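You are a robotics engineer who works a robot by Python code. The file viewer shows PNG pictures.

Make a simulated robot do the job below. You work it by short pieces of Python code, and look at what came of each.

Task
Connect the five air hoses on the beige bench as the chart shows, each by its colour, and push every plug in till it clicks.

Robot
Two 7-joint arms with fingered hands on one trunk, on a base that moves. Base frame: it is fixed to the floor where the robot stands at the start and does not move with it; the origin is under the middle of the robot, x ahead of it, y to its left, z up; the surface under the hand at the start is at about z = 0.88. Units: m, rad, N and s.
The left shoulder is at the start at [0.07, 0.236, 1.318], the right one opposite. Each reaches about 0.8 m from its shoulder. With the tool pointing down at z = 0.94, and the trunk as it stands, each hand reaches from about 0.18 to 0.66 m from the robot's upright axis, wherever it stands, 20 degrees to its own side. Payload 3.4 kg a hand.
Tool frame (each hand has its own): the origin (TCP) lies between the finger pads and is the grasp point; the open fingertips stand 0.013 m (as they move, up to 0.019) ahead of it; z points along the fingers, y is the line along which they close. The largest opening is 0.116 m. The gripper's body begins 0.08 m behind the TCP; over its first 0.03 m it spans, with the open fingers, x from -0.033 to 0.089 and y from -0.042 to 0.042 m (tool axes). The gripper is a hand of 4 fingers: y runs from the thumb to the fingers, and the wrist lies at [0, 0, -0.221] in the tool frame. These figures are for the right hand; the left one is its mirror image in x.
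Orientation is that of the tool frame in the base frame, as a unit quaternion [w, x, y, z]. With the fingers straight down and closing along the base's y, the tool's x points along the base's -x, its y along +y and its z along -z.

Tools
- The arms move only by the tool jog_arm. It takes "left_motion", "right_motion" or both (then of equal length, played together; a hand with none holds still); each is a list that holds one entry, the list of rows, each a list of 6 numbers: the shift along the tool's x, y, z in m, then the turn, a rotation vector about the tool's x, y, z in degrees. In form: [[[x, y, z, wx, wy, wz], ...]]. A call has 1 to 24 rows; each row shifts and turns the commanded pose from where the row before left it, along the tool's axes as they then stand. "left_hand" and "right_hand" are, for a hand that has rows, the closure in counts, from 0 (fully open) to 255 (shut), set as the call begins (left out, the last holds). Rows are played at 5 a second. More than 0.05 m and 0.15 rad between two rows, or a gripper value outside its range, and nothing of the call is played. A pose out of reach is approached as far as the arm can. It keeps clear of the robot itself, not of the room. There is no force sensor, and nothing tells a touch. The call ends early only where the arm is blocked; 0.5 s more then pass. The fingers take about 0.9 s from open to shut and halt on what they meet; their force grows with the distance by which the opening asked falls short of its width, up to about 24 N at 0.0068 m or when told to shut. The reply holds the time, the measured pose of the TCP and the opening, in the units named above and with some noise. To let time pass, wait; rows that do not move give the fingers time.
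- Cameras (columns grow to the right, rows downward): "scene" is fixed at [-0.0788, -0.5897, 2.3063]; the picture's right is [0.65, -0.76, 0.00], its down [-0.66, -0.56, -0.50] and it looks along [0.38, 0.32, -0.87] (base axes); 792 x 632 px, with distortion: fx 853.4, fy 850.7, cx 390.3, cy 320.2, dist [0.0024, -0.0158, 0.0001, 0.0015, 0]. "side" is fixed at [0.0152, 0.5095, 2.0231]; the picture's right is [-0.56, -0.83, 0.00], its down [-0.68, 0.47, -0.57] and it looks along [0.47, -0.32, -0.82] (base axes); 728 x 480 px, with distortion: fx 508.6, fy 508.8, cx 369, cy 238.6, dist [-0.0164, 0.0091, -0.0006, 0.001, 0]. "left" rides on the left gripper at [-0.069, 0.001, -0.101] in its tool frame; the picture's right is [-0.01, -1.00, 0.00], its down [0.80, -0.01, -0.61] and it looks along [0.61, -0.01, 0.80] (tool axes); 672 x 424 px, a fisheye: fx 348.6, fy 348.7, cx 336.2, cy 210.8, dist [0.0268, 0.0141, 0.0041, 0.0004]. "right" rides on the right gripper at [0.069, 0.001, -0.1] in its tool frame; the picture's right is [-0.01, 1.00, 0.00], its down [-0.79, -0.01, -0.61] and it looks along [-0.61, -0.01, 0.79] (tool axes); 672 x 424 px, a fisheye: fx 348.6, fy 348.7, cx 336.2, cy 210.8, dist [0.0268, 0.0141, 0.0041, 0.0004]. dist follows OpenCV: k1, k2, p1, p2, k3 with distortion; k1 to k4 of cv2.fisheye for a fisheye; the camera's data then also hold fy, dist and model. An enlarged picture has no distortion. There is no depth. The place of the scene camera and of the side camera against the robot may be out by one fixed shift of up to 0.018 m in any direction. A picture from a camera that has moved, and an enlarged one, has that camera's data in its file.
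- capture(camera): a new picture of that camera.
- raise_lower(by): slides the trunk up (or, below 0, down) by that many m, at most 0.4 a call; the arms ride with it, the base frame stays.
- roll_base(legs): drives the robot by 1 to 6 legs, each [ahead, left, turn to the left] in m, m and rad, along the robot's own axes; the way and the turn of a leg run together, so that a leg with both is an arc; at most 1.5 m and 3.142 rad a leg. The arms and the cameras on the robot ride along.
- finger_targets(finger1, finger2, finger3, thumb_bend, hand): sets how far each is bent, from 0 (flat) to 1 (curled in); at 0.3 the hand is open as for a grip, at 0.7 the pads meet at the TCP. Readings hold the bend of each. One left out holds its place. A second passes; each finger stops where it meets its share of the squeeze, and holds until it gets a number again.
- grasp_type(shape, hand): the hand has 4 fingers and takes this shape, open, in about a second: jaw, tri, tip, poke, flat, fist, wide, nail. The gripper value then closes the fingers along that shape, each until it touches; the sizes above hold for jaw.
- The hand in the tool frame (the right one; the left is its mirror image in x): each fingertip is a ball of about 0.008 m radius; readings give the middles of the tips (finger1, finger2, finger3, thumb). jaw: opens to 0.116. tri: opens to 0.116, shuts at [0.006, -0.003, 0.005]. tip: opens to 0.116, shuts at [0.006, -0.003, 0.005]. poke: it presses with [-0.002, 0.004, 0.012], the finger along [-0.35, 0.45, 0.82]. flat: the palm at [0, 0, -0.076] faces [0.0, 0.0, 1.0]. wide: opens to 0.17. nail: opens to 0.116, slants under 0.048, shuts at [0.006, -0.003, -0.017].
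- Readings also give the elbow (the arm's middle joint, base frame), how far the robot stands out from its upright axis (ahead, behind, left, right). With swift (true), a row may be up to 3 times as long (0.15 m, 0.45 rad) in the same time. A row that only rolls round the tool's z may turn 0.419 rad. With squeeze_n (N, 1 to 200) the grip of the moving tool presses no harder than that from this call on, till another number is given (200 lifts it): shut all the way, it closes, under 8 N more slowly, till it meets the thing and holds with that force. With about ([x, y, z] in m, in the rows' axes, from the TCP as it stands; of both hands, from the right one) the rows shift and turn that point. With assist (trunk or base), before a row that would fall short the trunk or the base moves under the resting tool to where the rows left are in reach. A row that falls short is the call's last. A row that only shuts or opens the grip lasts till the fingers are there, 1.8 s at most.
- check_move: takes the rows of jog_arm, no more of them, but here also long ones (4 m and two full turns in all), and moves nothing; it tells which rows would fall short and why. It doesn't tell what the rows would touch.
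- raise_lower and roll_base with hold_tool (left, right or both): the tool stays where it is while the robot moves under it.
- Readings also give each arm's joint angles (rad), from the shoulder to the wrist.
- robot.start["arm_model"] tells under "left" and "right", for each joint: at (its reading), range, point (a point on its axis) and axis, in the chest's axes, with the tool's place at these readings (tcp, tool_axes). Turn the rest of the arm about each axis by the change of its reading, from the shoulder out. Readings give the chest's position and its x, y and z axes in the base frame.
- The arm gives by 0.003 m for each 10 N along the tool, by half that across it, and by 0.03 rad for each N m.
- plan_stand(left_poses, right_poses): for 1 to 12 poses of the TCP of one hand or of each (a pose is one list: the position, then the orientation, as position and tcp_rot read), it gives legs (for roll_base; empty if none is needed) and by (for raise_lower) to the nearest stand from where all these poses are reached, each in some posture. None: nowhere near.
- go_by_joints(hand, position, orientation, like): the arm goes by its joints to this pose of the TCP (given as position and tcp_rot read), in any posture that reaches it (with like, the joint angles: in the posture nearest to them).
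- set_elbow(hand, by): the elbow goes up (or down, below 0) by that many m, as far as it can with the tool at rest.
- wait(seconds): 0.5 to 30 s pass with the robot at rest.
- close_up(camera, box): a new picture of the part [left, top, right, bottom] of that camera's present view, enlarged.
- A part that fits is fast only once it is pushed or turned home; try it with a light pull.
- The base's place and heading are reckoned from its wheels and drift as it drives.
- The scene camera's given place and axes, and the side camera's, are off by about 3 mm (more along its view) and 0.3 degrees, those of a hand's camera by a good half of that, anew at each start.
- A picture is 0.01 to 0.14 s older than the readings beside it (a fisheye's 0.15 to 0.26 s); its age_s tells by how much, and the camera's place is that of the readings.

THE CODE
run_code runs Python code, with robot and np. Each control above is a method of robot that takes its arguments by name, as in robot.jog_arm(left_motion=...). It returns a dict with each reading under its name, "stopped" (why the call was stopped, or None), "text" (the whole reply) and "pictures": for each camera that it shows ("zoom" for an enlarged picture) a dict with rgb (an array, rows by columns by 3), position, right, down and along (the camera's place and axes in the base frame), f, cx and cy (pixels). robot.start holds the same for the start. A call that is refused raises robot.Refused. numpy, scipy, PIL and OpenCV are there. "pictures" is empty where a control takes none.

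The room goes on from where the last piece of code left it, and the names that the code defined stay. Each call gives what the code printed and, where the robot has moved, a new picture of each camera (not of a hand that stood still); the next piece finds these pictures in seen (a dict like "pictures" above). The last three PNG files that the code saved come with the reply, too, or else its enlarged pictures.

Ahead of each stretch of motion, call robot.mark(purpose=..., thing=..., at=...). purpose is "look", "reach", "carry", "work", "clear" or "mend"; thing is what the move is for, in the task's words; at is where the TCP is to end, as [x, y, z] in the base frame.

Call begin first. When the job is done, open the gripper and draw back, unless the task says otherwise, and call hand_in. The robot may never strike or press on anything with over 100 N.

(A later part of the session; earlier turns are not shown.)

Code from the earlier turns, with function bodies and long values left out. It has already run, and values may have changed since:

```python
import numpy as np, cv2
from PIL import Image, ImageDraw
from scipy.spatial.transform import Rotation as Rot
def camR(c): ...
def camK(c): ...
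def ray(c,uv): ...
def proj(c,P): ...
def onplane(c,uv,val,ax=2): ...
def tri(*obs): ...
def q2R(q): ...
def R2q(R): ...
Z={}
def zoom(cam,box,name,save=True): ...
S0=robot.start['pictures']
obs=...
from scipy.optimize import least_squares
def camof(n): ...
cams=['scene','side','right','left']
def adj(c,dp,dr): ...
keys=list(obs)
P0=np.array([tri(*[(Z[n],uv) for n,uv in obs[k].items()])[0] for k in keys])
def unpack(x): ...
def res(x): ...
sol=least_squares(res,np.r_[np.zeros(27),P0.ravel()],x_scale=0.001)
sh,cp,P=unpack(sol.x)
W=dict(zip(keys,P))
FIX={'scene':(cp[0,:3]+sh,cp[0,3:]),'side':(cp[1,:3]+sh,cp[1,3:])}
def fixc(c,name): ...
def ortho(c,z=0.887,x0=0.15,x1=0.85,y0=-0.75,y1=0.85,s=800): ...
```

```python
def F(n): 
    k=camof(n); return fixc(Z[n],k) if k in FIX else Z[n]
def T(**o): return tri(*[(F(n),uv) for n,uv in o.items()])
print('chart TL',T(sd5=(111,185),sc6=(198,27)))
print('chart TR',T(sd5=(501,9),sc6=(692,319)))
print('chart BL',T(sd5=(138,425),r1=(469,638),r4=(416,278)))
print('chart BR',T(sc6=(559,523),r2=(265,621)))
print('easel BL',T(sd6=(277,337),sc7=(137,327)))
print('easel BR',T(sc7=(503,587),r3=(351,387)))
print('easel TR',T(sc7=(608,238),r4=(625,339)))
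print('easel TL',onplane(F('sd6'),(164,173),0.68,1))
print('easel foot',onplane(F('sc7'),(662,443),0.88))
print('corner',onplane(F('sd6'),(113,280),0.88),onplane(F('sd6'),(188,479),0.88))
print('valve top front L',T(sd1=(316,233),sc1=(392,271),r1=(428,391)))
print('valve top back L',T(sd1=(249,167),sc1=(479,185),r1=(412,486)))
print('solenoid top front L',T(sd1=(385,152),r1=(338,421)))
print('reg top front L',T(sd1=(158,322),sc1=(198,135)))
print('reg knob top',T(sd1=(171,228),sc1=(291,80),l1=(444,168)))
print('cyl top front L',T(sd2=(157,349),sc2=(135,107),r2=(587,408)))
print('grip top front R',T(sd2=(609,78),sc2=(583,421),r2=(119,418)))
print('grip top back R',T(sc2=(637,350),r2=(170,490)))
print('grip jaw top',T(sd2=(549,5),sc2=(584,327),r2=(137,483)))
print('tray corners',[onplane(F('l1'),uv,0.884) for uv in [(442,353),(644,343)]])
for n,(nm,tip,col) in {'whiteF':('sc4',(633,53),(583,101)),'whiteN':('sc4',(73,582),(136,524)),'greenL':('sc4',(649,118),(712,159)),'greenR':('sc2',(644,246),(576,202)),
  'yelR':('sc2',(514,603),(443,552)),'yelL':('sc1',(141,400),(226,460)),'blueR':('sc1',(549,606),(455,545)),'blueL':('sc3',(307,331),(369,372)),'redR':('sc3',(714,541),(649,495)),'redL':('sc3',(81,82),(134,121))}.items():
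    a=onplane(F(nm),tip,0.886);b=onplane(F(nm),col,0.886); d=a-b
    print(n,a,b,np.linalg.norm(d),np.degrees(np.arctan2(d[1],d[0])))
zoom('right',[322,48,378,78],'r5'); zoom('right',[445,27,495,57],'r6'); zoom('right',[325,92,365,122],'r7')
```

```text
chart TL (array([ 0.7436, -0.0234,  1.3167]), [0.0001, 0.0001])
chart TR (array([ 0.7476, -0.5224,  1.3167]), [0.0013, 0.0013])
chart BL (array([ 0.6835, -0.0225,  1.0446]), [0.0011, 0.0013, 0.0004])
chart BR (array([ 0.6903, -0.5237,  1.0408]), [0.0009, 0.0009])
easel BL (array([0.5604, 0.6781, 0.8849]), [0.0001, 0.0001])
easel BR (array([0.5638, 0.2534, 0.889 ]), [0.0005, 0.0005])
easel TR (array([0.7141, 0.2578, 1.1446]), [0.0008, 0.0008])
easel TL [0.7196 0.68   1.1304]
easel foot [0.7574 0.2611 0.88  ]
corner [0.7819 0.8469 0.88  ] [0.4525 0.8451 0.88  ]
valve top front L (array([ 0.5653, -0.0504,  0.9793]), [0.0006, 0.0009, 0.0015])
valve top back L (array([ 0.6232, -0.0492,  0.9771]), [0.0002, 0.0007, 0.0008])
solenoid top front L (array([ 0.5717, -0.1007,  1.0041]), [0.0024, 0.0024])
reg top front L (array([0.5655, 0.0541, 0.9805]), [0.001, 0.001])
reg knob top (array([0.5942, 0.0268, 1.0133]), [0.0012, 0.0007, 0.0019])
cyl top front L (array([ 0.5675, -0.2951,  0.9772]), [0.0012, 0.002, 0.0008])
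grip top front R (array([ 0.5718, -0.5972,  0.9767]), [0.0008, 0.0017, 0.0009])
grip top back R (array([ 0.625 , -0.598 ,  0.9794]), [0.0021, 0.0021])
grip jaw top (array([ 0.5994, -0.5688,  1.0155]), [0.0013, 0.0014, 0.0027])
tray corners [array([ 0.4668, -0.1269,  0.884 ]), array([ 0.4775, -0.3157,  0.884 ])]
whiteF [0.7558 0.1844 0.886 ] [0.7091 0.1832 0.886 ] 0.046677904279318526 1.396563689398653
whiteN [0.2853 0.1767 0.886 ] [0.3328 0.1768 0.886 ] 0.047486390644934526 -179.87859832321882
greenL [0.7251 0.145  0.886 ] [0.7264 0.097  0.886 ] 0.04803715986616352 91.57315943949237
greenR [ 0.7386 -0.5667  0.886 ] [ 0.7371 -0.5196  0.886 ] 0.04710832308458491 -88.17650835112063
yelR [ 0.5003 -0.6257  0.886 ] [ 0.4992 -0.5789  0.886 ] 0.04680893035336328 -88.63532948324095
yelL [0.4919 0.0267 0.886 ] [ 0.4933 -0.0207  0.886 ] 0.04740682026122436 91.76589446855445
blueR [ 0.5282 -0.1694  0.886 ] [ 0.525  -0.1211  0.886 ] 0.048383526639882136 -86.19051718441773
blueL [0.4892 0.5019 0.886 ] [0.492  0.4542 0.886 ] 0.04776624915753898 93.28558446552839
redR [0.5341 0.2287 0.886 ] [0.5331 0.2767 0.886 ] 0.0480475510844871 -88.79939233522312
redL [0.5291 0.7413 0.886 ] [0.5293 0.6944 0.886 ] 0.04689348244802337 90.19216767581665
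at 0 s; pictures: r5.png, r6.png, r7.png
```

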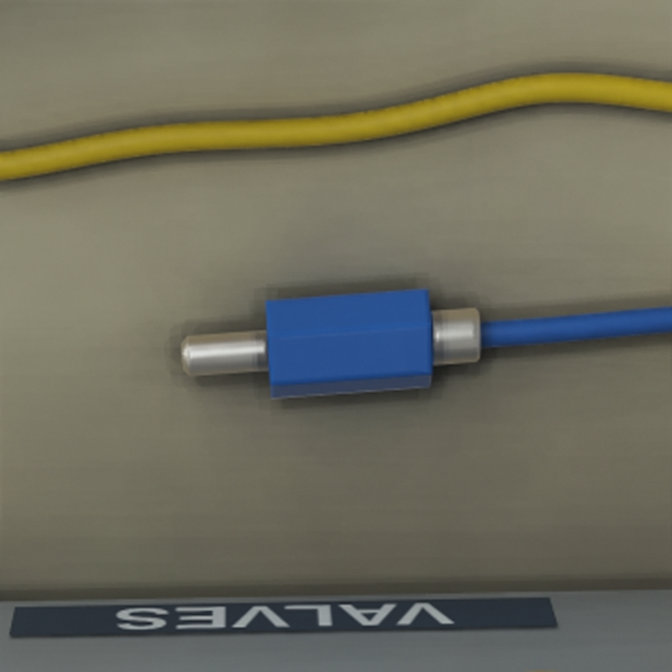

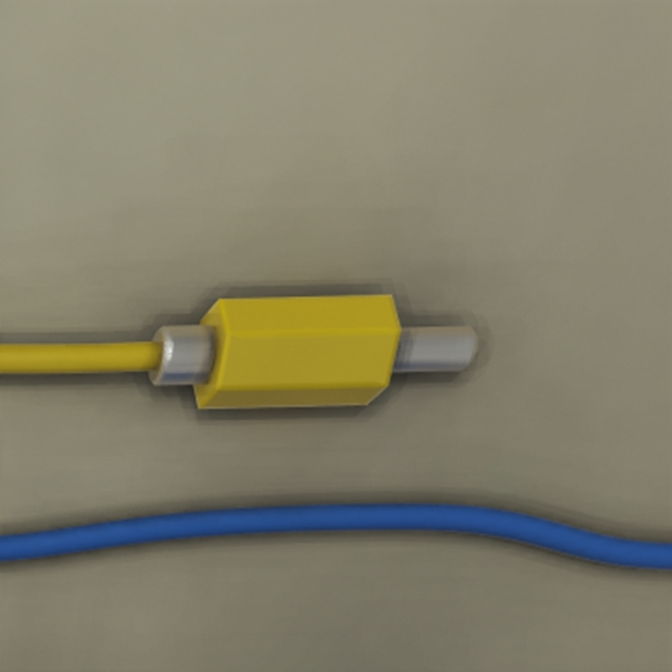

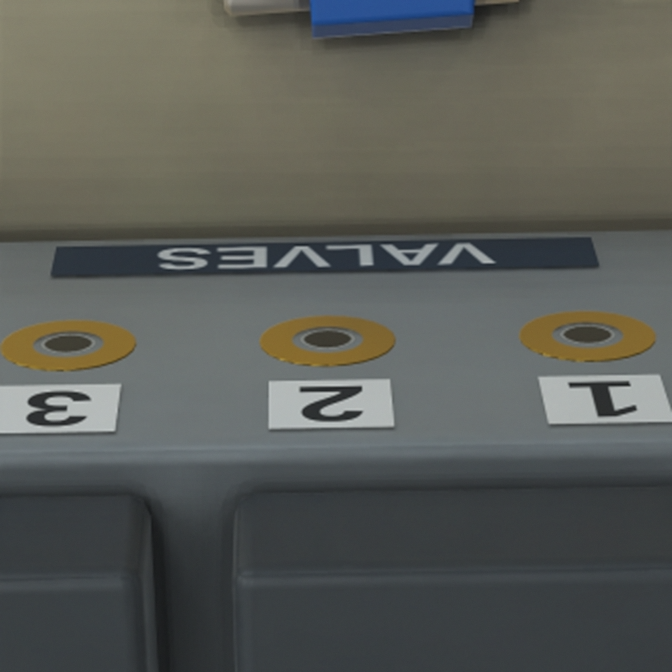

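```python
import time
src2=r'''
AM=robot.start['arm_model']
def fk(hand,q,full=False):
    m=AM[hand]; R=np.eye(3); t=np.zeros(3); pts=[];axs=[]
    for i in range(7):
        a=np.array(m['axis'][i]);a=a/np.linalg.norm(a); p=np.array(m['point'][i])
        pts.append(R@p+t); axs.append(R@a)
        Ri=Rot.from_rotvec(a*(q[i]-m['at'][i])).as_matrix()
        t=t+R@(p-Ri@p); R=R@Ri
    P=R@np.array(m['tcp'])+t; Rt=R@np.array(m['tool_axes']).T
    return (P,Rt,np.array(pts),np.array(axs)) if full else (P,Rt)
def ik(hand,P,R,q0,chest,iters=60,w=0.0,qref=None):
    lo,hi=np.array(AM[hand]['range']).T; q=np.array(q0,float); P=np.array(P)-chest
    for it in range(iters):
        p,r,pts,axs=fk(hand,q,True)
        e=np.r_[P-p,0.3*Rot.from_matrix(R@r.T).as_rotvec()]
        if np.linalg.norm(e)<2e-4: break
        J=np.vstack([np.cross(axs,p-pts).T,0.3*axs.T])
        for k in range(3):
            dq=J.T@np.linalg.solve(J@J.T+1e-4*np.eye(6),e)
            bad=((q<=lo+1e-6)&(dq<0))|((q>=hi-1e-6)&(dq>0))
            if not bad.any(): break
            J[:,bad]=0
        n=np.abs(dq).max(); 
        if n>0.3: dq*=0.3/n
        q=np.clip(q+dq,lo,hi)
    return q,np.linalg.norm(e),pts[3]+chest
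def Rz(a): return Rot.from_euler('z',a,degrees=True).as_matrix()
def Rdown(yaw,tilt=0,roll=0):
    # tool -x points to azimuth yaw; tilt>0: fingers lean toward tool -x
    return Rz(yaw)@np.diag([-1.,1,-1])@Rot.from_euler('y',-tilt,degrees=True).as_matrix()@Rot.from_euler('x',roll,degrees=True).as_matrix()
'''
open('/workdir/h2.py','w').write(src2); exec(src2)
for h in ['left','right']:
    p,r,pts,axs=fk(h,AM[h]['at'],True); print(h,p,np.linalg.norm(pts[3]-pts[1]),np.linalg.norm(pts[5]-pts[3]))
    q=np.array(AM[h]['at']);
    for j4 in [0.035,0.3,0.6]:
        q[3]=j4; pts=fk(h,q,True)[2]; print(j4,np.linalg.norm(pts[5]-pts[1]))
print(Rdown(0,20))
zoom('scene',[0,180,400,632],'sc8'); zoom('side',[400,160,728,480],'sd7')
```

```text
left [ 0.4958  0.262  -0.0303] 0.2749647977469116 0.30486282160998246
0.035 0.5778939724547016
0.3 0.5790845436813647
0.6 0.5682201735782907
right [ 0.4849 -0.1602 -0.097 ] 0.2749967636173197 0.30488176396760763
0.035 0.5779389354319404
0.3 0.5791389583292068
0.6 0.5682840964522072
[[-0.9397  0.      0.342 ]
 [ 0.      1.      0.    ]
 [-0.342   0.     -0.9397]]
at 0 s; pictures: sc8.png, sd7.png
```

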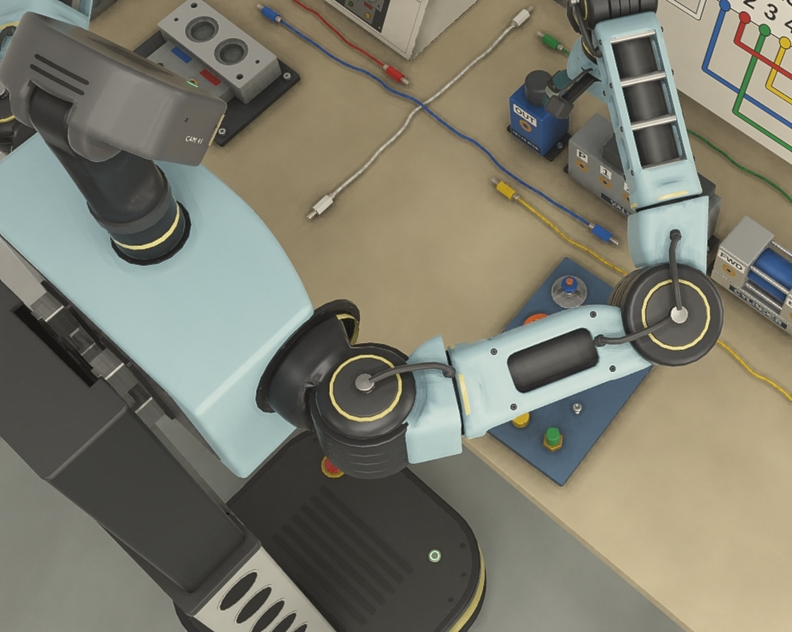

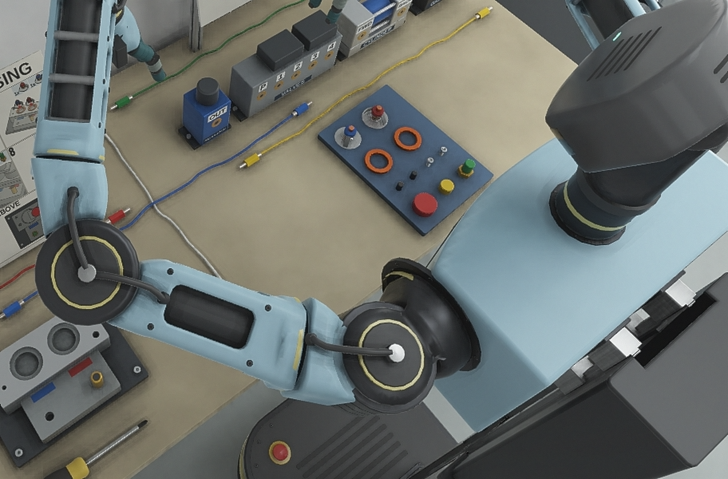

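```python
robot.mark(purpose='reach',thing='yellow hose plug',at=[0.4997,-0.599,0.89])
r=robot.grasp_type(shape='nail',hand='right'); print(r['text'])
zoom('side',[445,70,565,190],'h1'); zoom('scene',[340,150,480,290],'h2')
```

```text
clock: 0.9
left_position: [0.5042, 0.2641, 1.2836]
left_tcp_rot: [-0.001, 0.0, 1.0, 0.0]
left_finger_gap: 0.1161
left_shape: jaw
left_bend: [0.3, 0.3, 0.3, 0.3]
left_fingertips: [[-0.0191, 0.0665, 0.0057], [0.0193, 0.0651, 0.0039], [0.0184, -0.0666, 0.0053], [-0.0191, -0.0664, 0.0045]]
left_joint angles: [1.806, 0.806, -1.312, 1.45, -1.449, 2.012, -0.878]
left_elbow: [0.2748, 0.4158, 1.3729]
right_position: [0.4914, -0.1596, 1.218]
right_tcp_rot: [0.0, 0.0, 1.0, 0.0]
right_finger_gap: 0.1159
right_shape: nail
right_bend: [0.3, 0.3, 0.3, 0.3]
right_fingertips: [[0.0181, 0.0659, 0.0053], [-0.0189, 0.0659, 0.0047], [-0.0195, -0.0659, 0.0053], [0.019, -0.0657, 0.0049]]
right_joint angles: [1.492, 0.606, -1.086, 1.604, -1.628, 2.012, 2.541]
right_elbow: [0.3109, -0.3737, 1.3115]
trunk travel left (down, up): [-0.825, 0.115]
robot x, y, heading: [-0.0021, 0.0024, 0.002]
stands out: [0.6, 0.263, 0.485, 0.446]
chest position: [0.0043, 0.0008, 1.3164]
chest axes: [[1.0, 0.0, -0.0032], [0.0, 1.0, -0.0003], [0.0032, 0.0003, 1.0]]
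at 1 s; pictures: scene, side, h1.png, h2.png
```

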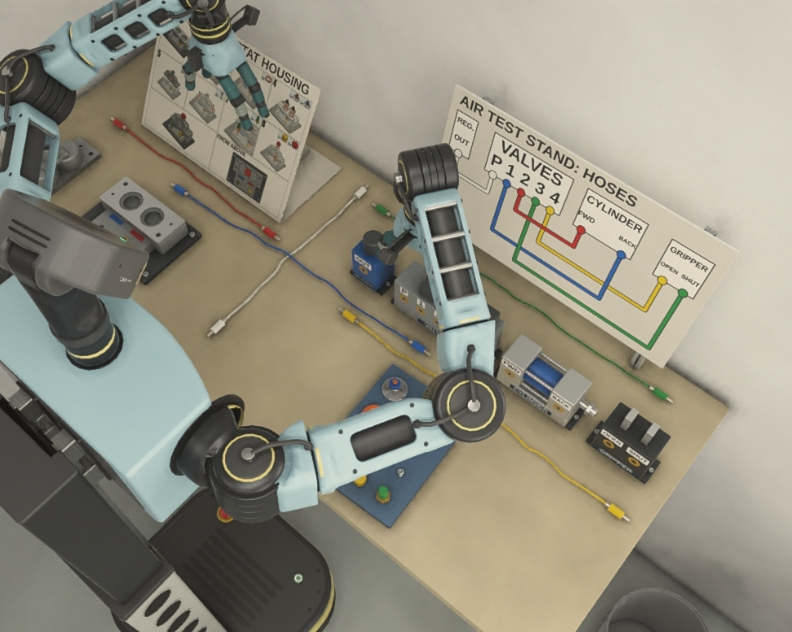

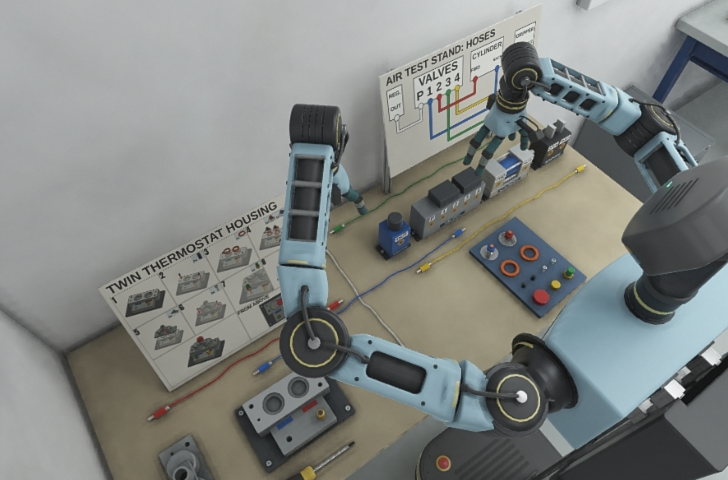

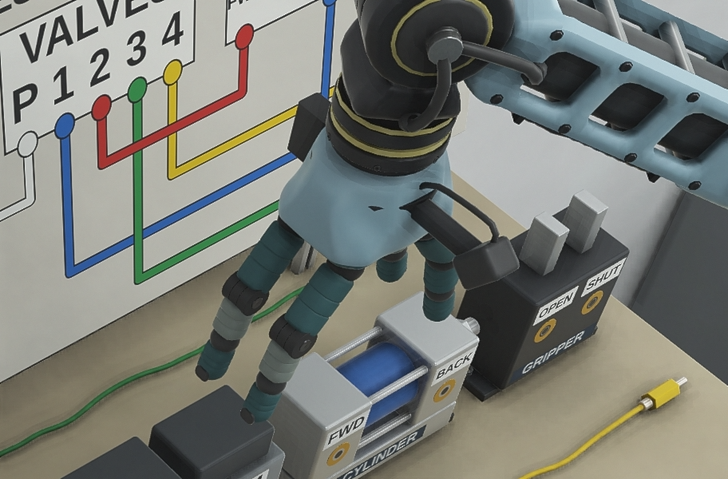

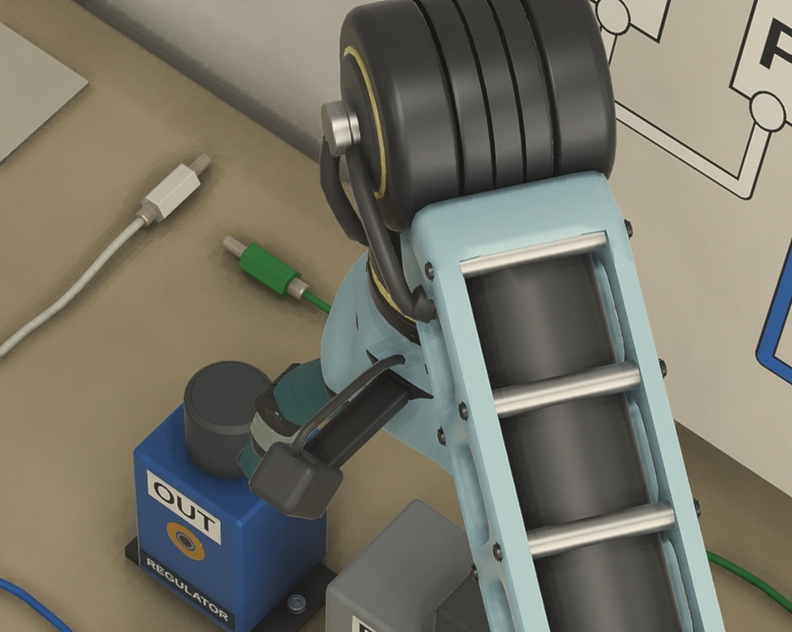

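```python
src3=r'''
ST={'r':None}
def pose(hand):
    r=ST['r']; return np.array(r[hand+'_position'],float),q2R(r[hand+'_tcp_rot'])
def Rplug(hand,az,tilt=0,roll=0):
    # camera behind the plug, plug tip toward azimuth az; tilt>0: fingers lean toward the tip
    return Rdown(az,tilt,roll) if hand=='right' else Rdown(az+180,-tilt,roll)
def rowsof(poses):
    out=[]
    for (p0,R0),(p1,R1) in zip(poses[:-1],poses[1:]):
        out.append([float(v) for v in np.r_[R0.T@(p1-p0),np.degrees(Rot.from_matrix(R0.T@R1).as_rotvec())]])
    return out
def yawof(R): return np.degrees(np.arctan2(-R[1,0],-R[0,0]))
'''
open('/workdir/h3.py','w').write(src3); exec(src3); ST['r']=r
def chk(hand,way,base=(0,0),n=4):
    p,R=pose(hand); ps=[(p,R)]; y0=yawof(R)
    for P,yaw in way:
        P=np.array(P)-[base[0],base[1],0]
        for k in range(1,n+1): ps.append((p+(P-p)*k/n,Rdown(y0+(yaw-y0)*k/n)))
        p=P;y0=yaw
    rr=robot.check_move(**{hand+'_motion':[rowsof(ps)]}); return rr['text']
for b in [(0.15,-0.3),(0.1,-0.25),(0.12,-0.1)]:
    print(b,'R',chk('right',[((0.5,-0.6,0.95),-88.6),((0.5,-0.6,0.875),-88.6),((0.5,-0.525,0.93),0),((0.55,-0.525,0.925),0)],b))
    print(b,'L',chk('left',[((0.4925,0,0.95),271.8),((0.4925,0,0.875),271.8),((0.5,-0.233,0.93),180),((0.55,-0.233,0.925),180)],b))
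```

```text
(0.15, -0.3) R right hand would fall short: row 2, 3, 4, 5, 6, 7, 8, 9, 10, 11 (row 2: joint 3, 7 at its end (1 is at the shoulder); short by 0.033 m and 0.14 rad; another posture of the arm reaches the last pose; with assist the robot looks for a place from which the rows are in reach)
right fingertips at the last pose, as now bent (base frame): [[0.381, -0.159, 0.921], [0.419, -0.159, 0.921], [0.419, -0.291, 0.921], [0.381, -0.291, 0.921]]
(0.15, -0.3) L left hand would fall short: row 4, 5, 6, 7, 8, 9 (row 4: joint 7 at its end (1 is at the shoulder); short by 0.08 m and 1.012 rad; another posture of the arm reaches the last pose; with assist the robot looks for a place from which the rows are in reach)
left fingertips at the last pose, as now bent (base frame): [[0.38, -0.001, 0.922], [0.418, -0.001, 0.922], [0.418, 0.131, 0.922], [0.38, 0.131, 0.922]]
(0.1, -0.25) R right hand would fall short: row 2, 3, 4, 5, 6, 7 (row 2: joint 6, 7 at its end (1 is at the shoulder); short by 0.028 m and 0.14 rad; another posture of the arm reaches the last pose; with assist the robot looks for a place from which the rows are in reach)
right fingertips at the last pose, as now bent (base frame): [[0.431, -0.209, 0.921], [0.469, -0.209, 0.921], [0.469, -0.341, 0.921], [0.431, -0.341, 0.921]]
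(0.1, -0.25) L left hand would fall short: row 4, 5, 6, 7, 8, 9, 10 (row 4: joint 6, 7 at its end (1 is at the shoulder); short by 0.054 m and 0.75 rad; another posture of the arm reaches the last pose; with assist the robot looks for a place from which the rows are in reach)
left fingertips at the last pose, as now bent (base frame): [[0.43, -0.051, 0.922], [0.468, -0.051, 0.922], [0.468, 0.081, 0.922], [0.43, 0.081, 0.922]]
(0.12, -0.1) R every row is in reach
right fingertips at the last pose, as now bent (base frame): [[0.411, -0.359, 0.921], [0.449, -0.359, 0.921], [0.449, -0.491, 0.921], [0.411, -0.491, 0.921]]
(0.12, -0.1) L left hand would fall short: row 4, 5, 6, 7, 8, 9, 10, 11 (row 4: joint 6, 7 at its end (1 is at the shoulder); short by 0.097 m and 1.169 rad; another posture of the arm reaches the last pose; with assist the robot looks for a place from which the rows are in reach)
left fingertips at the last pose, as now bent (base frame): [[0.41, -0.201, 0.922], [0.448, -0.201, 0.922], [0.448, -0.069, 0.922], [0.41, -0.069, 0.922]]
at 1 s; pictures: scene, side
```

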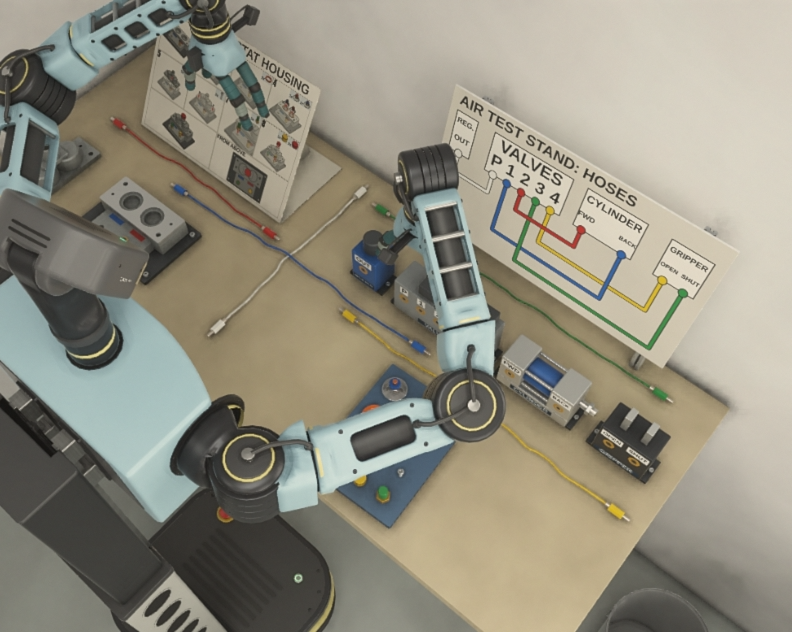

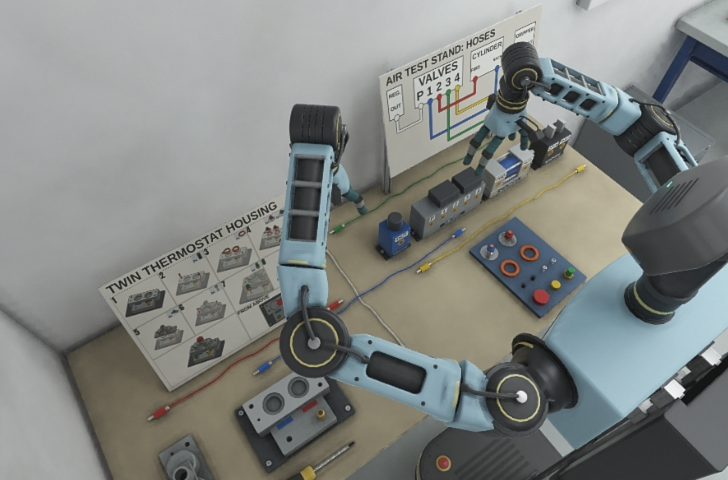

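```python
src4=r'''
from scipy.interpolate import CubicSpline, PchipInterpolator
from scipy.spatial.transform import RotationSpline, Slerp
CMD={}
def sync(hand=None):
    for h in ([hand] if hand else ['left','right']): CMD[h]=pose(h)
def path(start,way,vmax=0.045,wmax=0.14,nmin=1,ease=True):
    """smooth rows through the way points (p,R); returns poses"""
    ps=[start]+[(np.array(p,float),R) for p,R in way]
    seg=[max(np.linalg.norm(b[0]-a[0])/vmax,Rot.from_matrix(a[1].T@b[1]).magnitude()/wmax,1e-3) for a,b in zip(ps[:-1],ps[1:])]
    s=np.r_[0,np.cumsum(seg)]; P=np.array([p for p,_ in ps])
    fp=PchipInterpolator(s,P) if len(ps)>2 else (lambda t:P[0]+np.outer(t/s[-1],P[1]-P[0]))
    fr=Slerp(s,Rot.from_matrix([R for _,R in ps]))
    t=np.linspace(0,s[-1],600); Pd=fp(t); Rd=fr(t)
    ds=np.maximum(np.linalg.norm(np.diff(Pd,axis=0),axis=1)/vmax,(Rd[:-1].inv()*Rd[1:]).magnitude()/wmax)+1e-9
    u=np.r_[0,np.cumsum(ds)]; L=u[-1]
    if ease and L>2.5:
        n=int(np.ceil(L+1)); w=np.ones(n); w[0]=w[-1]=0.5
    else:
        n=max(int(np.ceil(L-1e-6)),nmin); w=np.ones(n)
    tt=np.clip(np.interp(np.r_[0,np.cumsum(w)]/w.sum()*L,u,t),0,s[-1])
    return [(p,R) for p,R in zip(fp(tt),fr(tt).as_matrix())]
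def brief(r,hand):
    p,R=pose(hand); c=CMD[hand]
    print(hand,'t',r['clock'],'stopped',r['stopped'],'p',p,'err mm',np.round((p-c[0])*1e3,1),'rot err',np.round(np.degrees(Rot.from_matrix(R@c[1].T).as_rotvec()),2),'gap',r[hand+'_finger_gap'])
    print('   q',r[hand+'_joint angles'],'elbow',r[hand+'_elbow'],'chest',r['chest position'])
def play(hand,ps,grip=None,dry=False,quiet=False,**kw):
    rows=rowsof(ps)
    if dry:
        if len(rows)>24:
            idx=np.unique(np.round(np.linspace(0,len(ps)-1,25)).astype(int)); rows=rowsof([ps[i] for i in idx])
        t=robot.check_move(**{hand+'_motion':[rows]})['text']; print(len(ps)-1,'rows:',t.split('\n')[0]); return t
    k=int(np.ceil(len(rows)/24)); n=int(np.ceil(len(rows)/k))
    for i in range(0,len(rows),n):
        a={hand+'_motion':[rows[i:i+n]]}
        if grip is not None and i==0: a[hand+'_hand']=int(grip)
        r=robot.jog_arm(**a,**kw); ST['r']=r; CMD[hand]=ps[min(i+n,len(rows))]
        if r['stopped']:
            print('STOPPED',r['stopped']); brief(r,hand); sync(hand); return r
    if not quiet: brief(r,hand)
    return r
def go(hand,way,grip=None,dry=False,vmax=0.045,wmax=0.14,nmin=1,ease=True,**kw):
    return play(hand,path(CMD[hand],way,vmax,wmax,nmin,ease),grip,dry,**kw)
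def roll(ahead,left,turn=0,**kw):
    r=robot.roll_base(legs=[[ahead,left,turn]],**kw); ST['r']=r; sync()
    print('base',r['robot x, y, heading'],'stopped',r['stopped'],'L',r['left_position'],'R',r['right_position']); return r
def tips(hand):
    p,R=pose(hand); return p+np.array(ST['r'][hand+'_fingertips'])@R.T
'''
open('/workdir/h4.py','w').write(src4); exec(src4); sync()
PLUG={'yelR':(np.array([0.4997,-0.599,0.886]),-88.6),'yelL':(np.array([0.4927,0.0,0.886]),91.8)}
robot.mark(purpose='reach',thing='yellow hose, right plug',at=[0.4997,-0.605,0.94])
r=roll(0.13,-0.08)
c,az=PLUG['yelR']; R=Rplug('right',az)
tgt=c-R@np.array([0.006,-0.003,0]); tgt[2]=0.94
way=[([0.52,-0.45,1.10],Rplug('right',-35)),(tgt,R)]
t=go('right',way,dry=True)
if 'every row' in t:
    r=go('right',way,grip=195); print(r['right_fingertips'],r['right_bend'])
```

```text
base [0.1318, -0.0798, -0.0] stopped None L [0.6307, 0.1834, 1.285] R [0.621, -0.2393, 1.2189]
14 rows: right hand would fall short: row 12 (row 12: joint 7 at its end (1 is at the shoulder); short by 0.009 m and 0.052 rad; another posture of the arm reaches the last pose; with assist the robot looks for a place from which the rows are in reach)
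at 3 s; pictures: scene, right, left, side
```

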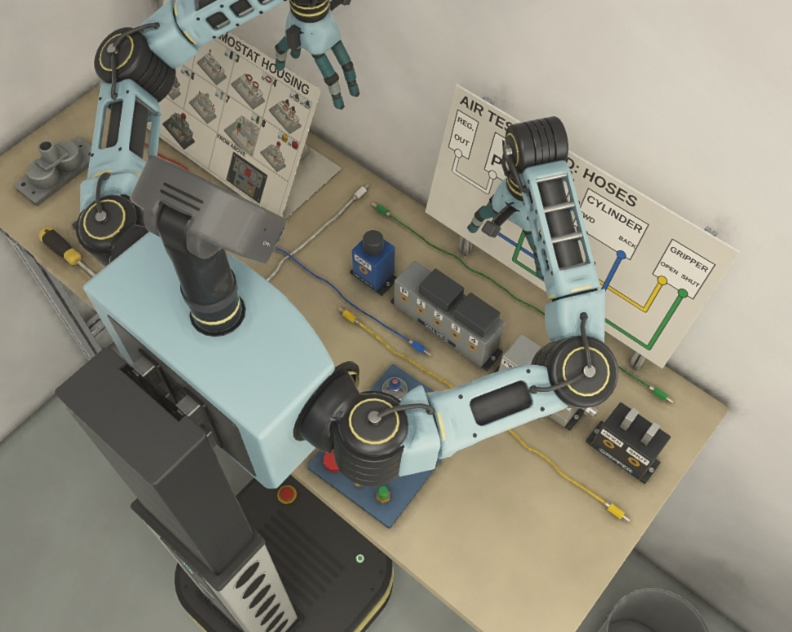

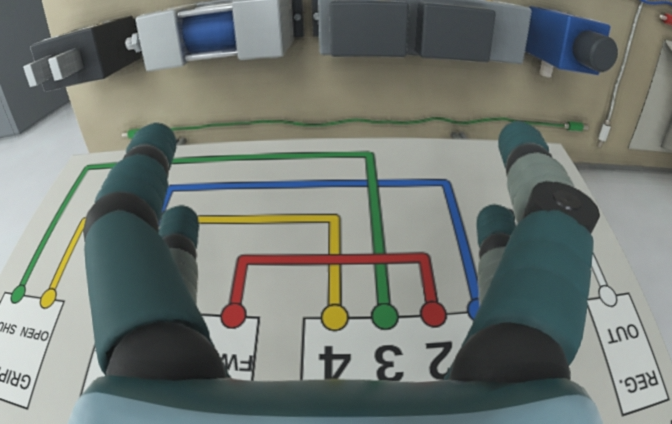

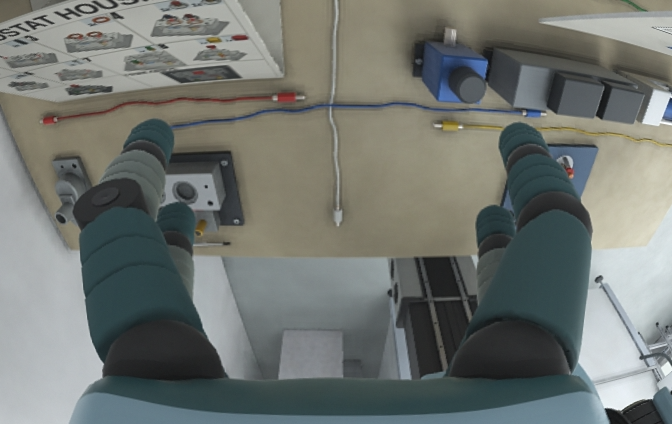

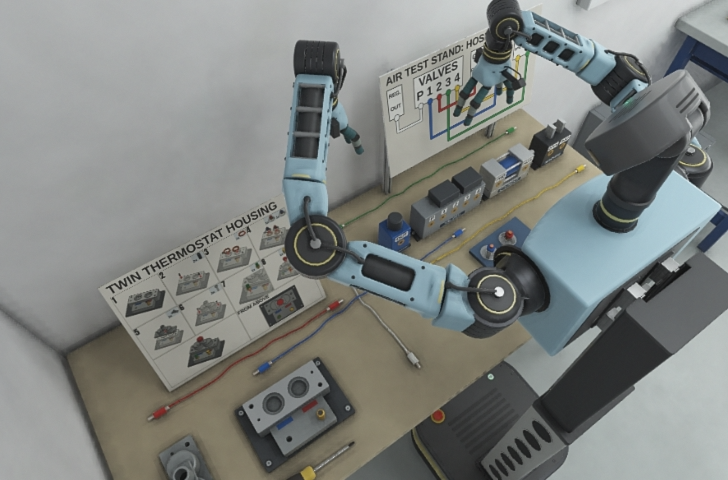

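```python
zoom('scene',[385,250,517,390],'sc9',False)
ok=None
for way in [[([0.52,-0.50,1.08],Rplug('right',-30)),([0.50,-0.60,0.98],Rplug('right',-68)),(tgt,R)],
            [([0.52,-0.52,1.07],Rplug('right',-25)),([0.50,-0.605,0.96],Rplug('right',-60)),(tgt,R)]]:
    t=go('right',way,dry=True)
    if 'every row' in t: ok=way;break
if ok:
    r=go('right',ok,grip=195); print(r['right_fingertips'],r['right_bend'])
    zoom('scene',[560,400,700,550],'h2')
```

```text
16 rows: right hand would fall short: row 15 (row 15: joint 7 at its end (1 is at the shoulder); short by 0.007 m and 0.07 rad; another posture of the arm reaches the last pose; with assist the robot looks for a place from which the rows are in reach)
17 rows: right hand would fall short: row 16 (row 16: joint 7 at its end (1 is at the shoulder); short by 0.002 m and 0.07 rad; another posture of the arm reaches the last pose; with assist the robot looks for a place from which the rows are in reach)
at 3 s; pictures: scene, side, 044_zoom.png
```

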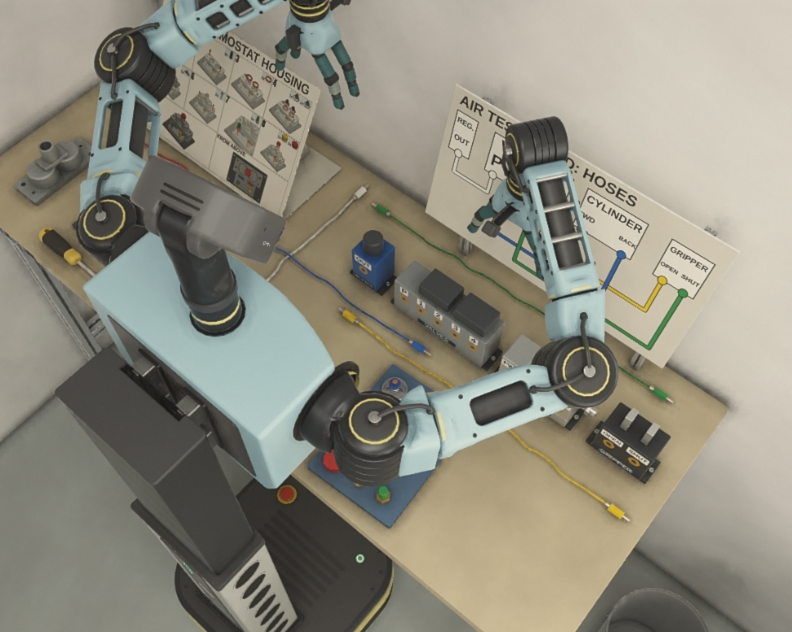

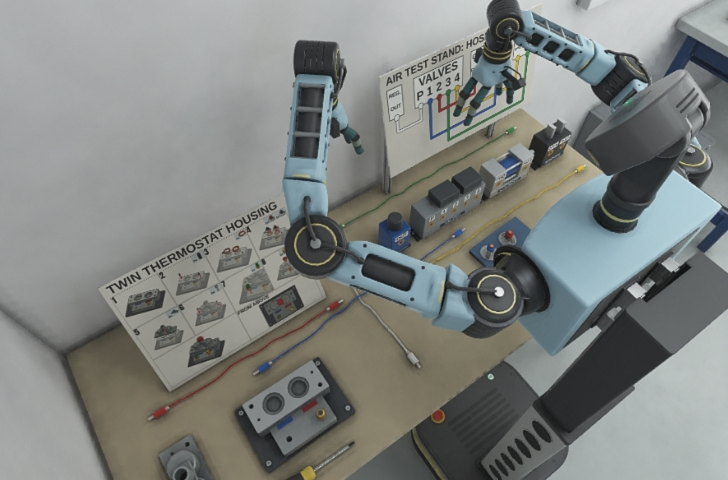

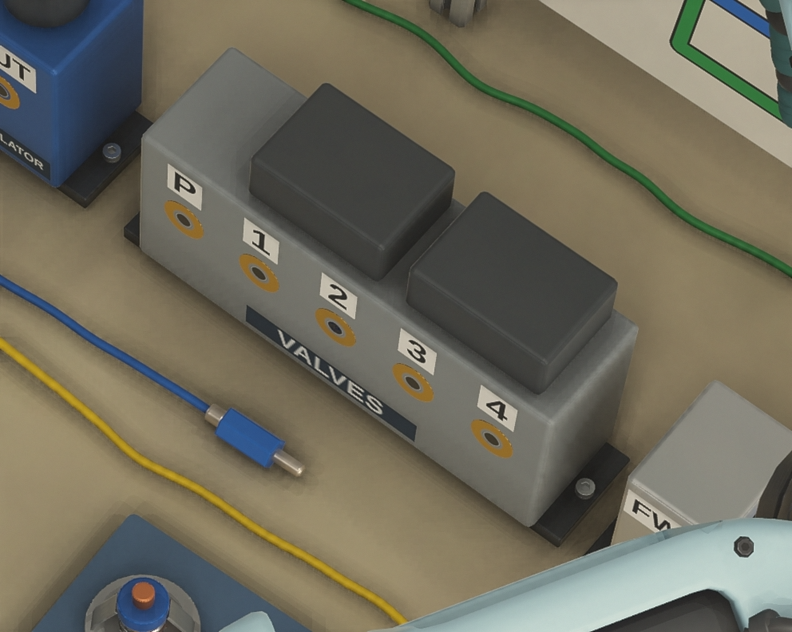

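```python
t1=tgt.copy(); t1[2]=0.955
way=[([0.52,-0.50,1.08],Rplug('right',-30)),(t1,Rplug('right',-72))]
ps=path(CMD['right'],way); ps2=path(ps[-1],[(tgt-[0,0,0.03],R)],wmax=0.05,ease=False)
t=play('right',ps+ps2[1:],dry=True)
if 'every row' in go('right',way,dry=True):
    r=go('right',way,grip=195); print(r['right_fingertips'],r['right_bend'])
    zoom('scene',[560,400,700,550],'h2'); zoom('side',[540,90,660,190],'h1')
```

```text
20 rows: right hand would fall short: row 18 (row 18: joint 7 at its end (1 is at the shoulder); short by 0.007 m and 0.052 rad; another posture of the arm reaches the last pose; with assist the robot looks for a place from which the rows are in reach)
14 rows: every row is in reach
right t 7.2 stopped None p [ 0.5011 -0.6042  0.9548] err mm [-1.7  0.7 -0.2] rot err [ 0.09 -0.07 -0.18] gap 0.0284
   q [1.171, 1.581, -1.607, 1.627, -1.592, 1.131, 2.882] elbow [0.2243, -0.5922, 1.3079] chest [0.1321, -0.0819, 1.3166]
[[0.0183, 0.0217, -0.0171], [-0.0195, 0.0219, -0.0172], [-0.0189, -0.0225, -0.0186], [0.0188, -0.0219, -0.018]] [0.64, 0.64, 0.64, 0.48]
at 7 s; pictures: scene, right, side, h2.png, h1.png
```

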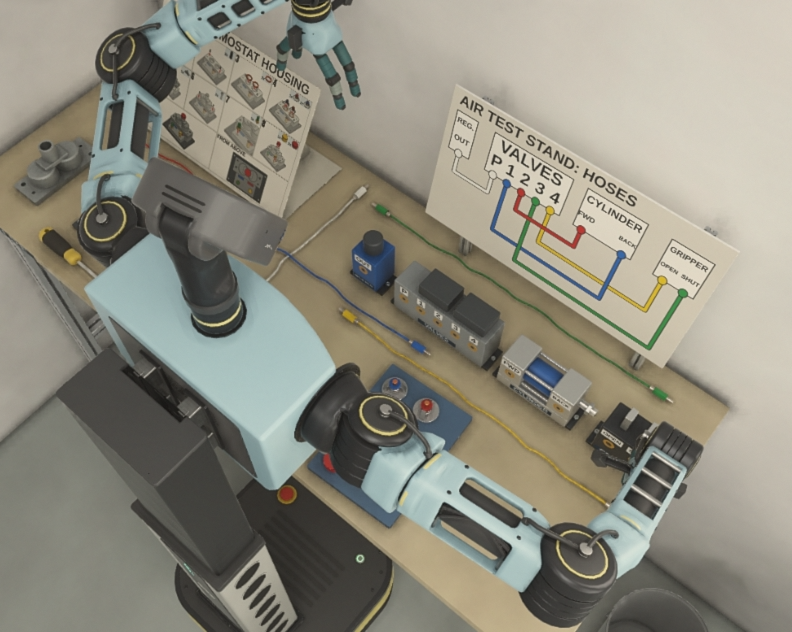

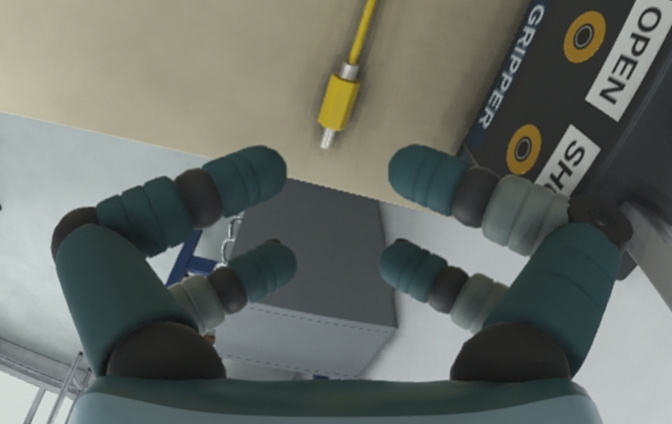

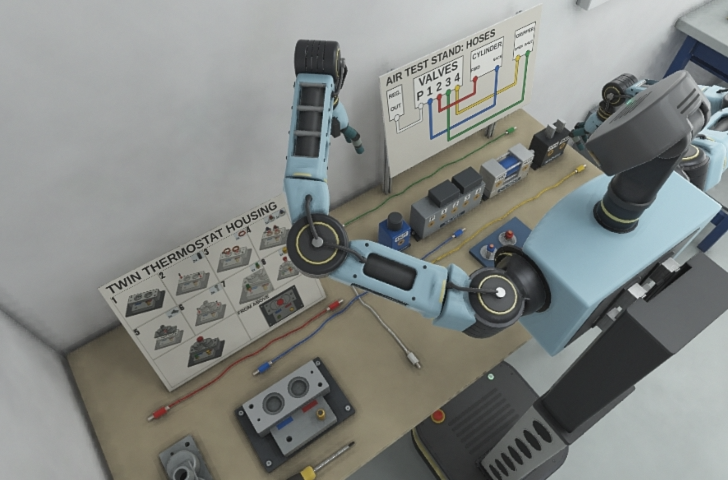

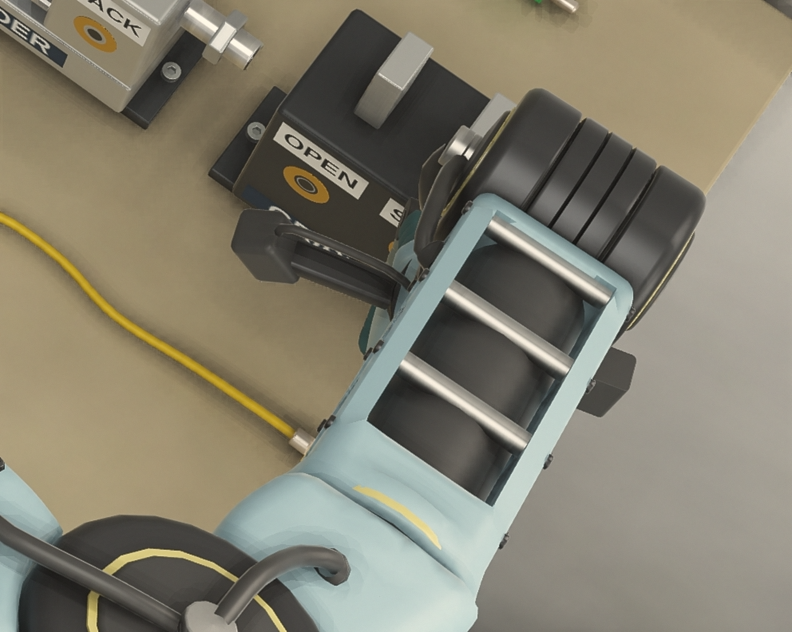

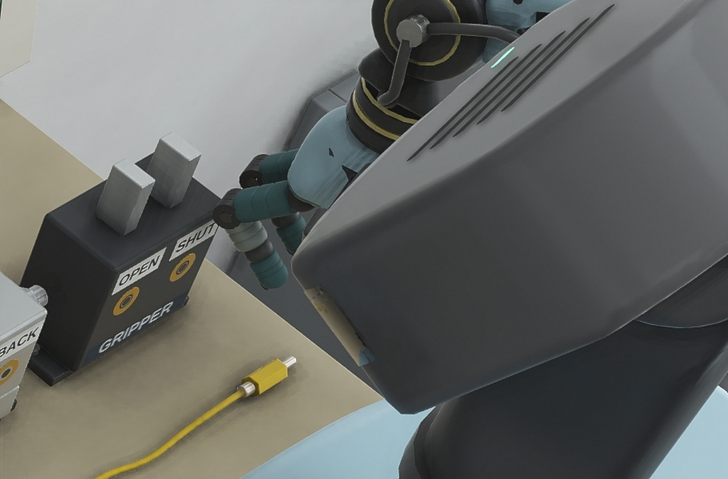

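```python
src5=r'''
def totool(hand,P):
    p,R=pose(hand); return (np.array(P)-p)@R
def camtool(hand,c):
    p,R=pose(hand); c=dict(c); c['position']=(np.array(c['position'])-p)@R
    for k in ['right','down','along']: c[k]=np.array(c[k])@R
    return c
'''
exec(src5)
c=seen['right']; ct=camtool('right',c); print({k:ct[k] for k in ['position','right','down','along']})
for nm,uv in {'f1 tip':(416,170),'f1 dip':(474,195),'f1 pip':(598,222),'f1 pip outer':(634,232),'f1 base':(512,360),'th tip':(261,171),'th dip':(198,196),'th pip':(85,235),'th outer':(52,240)}.items():
    print(nm,onplane(ct,uv,0.019,0))
print(proj(ct,np.array(ST['r']['right_fingertips'])))
zoom('right',[280,30,400,170],'r8'); zoom('right',[470,0,660,200],'r9'); zoom('right',[200,120,480,320],'r10')
```

```text
{'position': array([ 0.0664,  0.001 , -0.0998]), 'right': array([-0.0079,  1.    ,  0.0005]), 'down': array([-0.7951, -0.0059, -0.6065]), 'along': array([-0.6065, -0.0052,  0.7951])}
f1 tip [ 0.019   0.0222 -0.0196]
f1 dip [ 0.019   0.0351 -0.0314]
f1 pip [ 0.019   0.0674 -0.043 ]
f1 pip outer [ 0.019   0.0776 -0.0474]
f1 base [ 0.019   0.0281 -0.0764]
th tip [ 0.019  -0.0198 -0.0197]
th dip [ 0.019  -0.0342 -0.0311]
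th pip [ 0.019  -0.0606 -0.0467]
th outer [ 0.019  -0.0707 -0.049 ]
[[412.3231 167.4786]
 [399.1406 263.494 ]
 [269.288  265.8173]
 [254.6621 168.6708]]
at 7 s; pictures: r8.png, r9.png, r10.png
```

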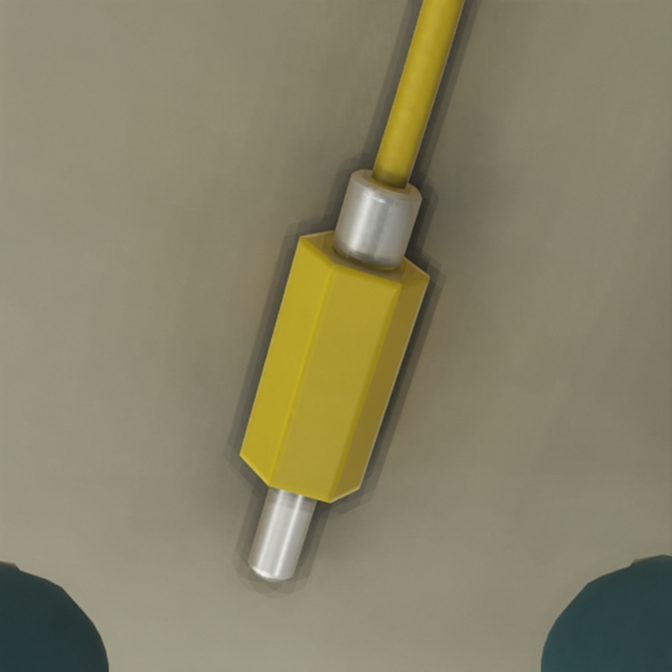

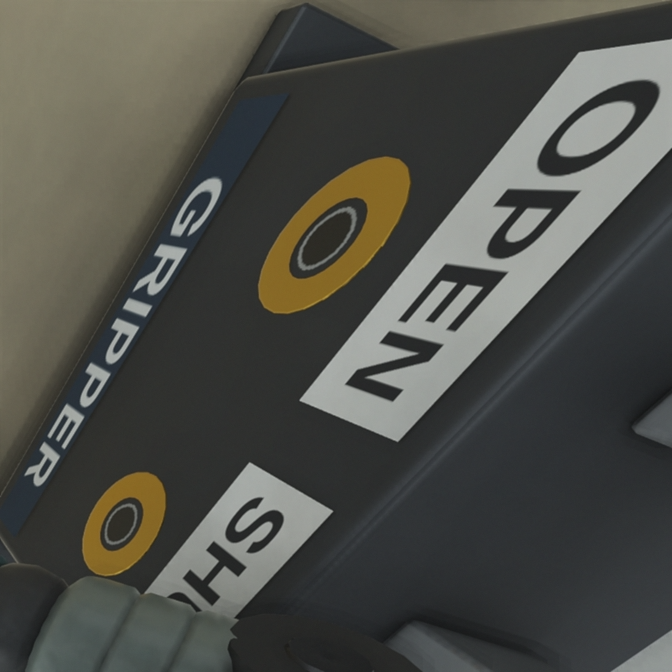

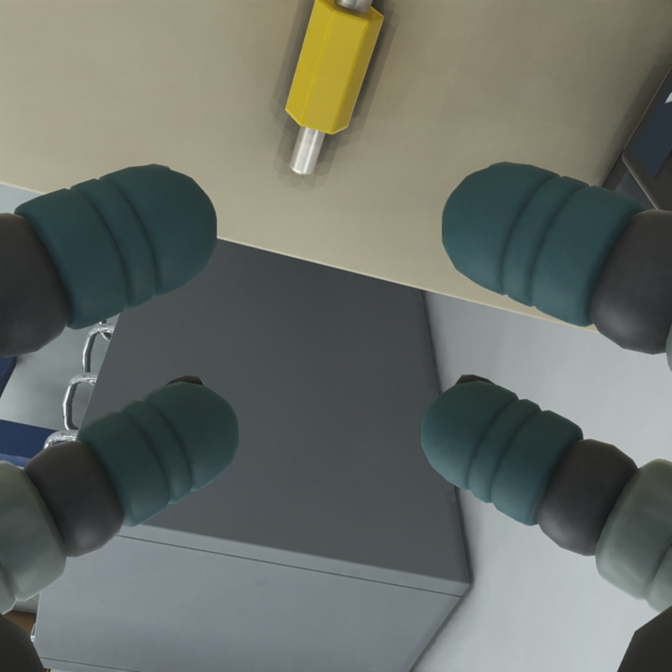

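```python
r=robot.finger_targets(finger1=0.61,finger2=0.61,finger3=0.61,thumb_bend=0.61,hand='right'); ST['r']=r
print(r['right_fingertips'],r['right_bend'],r['right_finger_gap'],r['right_shape'])
c=robot.capture(camera='right')['pictures']['right']; ct=camtool('right',c); Image.fromarray(c['rgb']).resize((1344,848),Image.LANCZOS).save('a.png')
zoom('side',[540,90,660,190],'h1')
```

```text
[[0.0186, 0.0069, -0.0078], [-0.0187, 0.0082, -0.0086], [-0.0192, -0.007, -0.0088], [0.0192, -0.0211, 0.0039]] [0.73, 0.73, 0.73, 0.61] 0.0154 fingers
at 9 s; pictures: scene, right, side, a.png, h1.png
```

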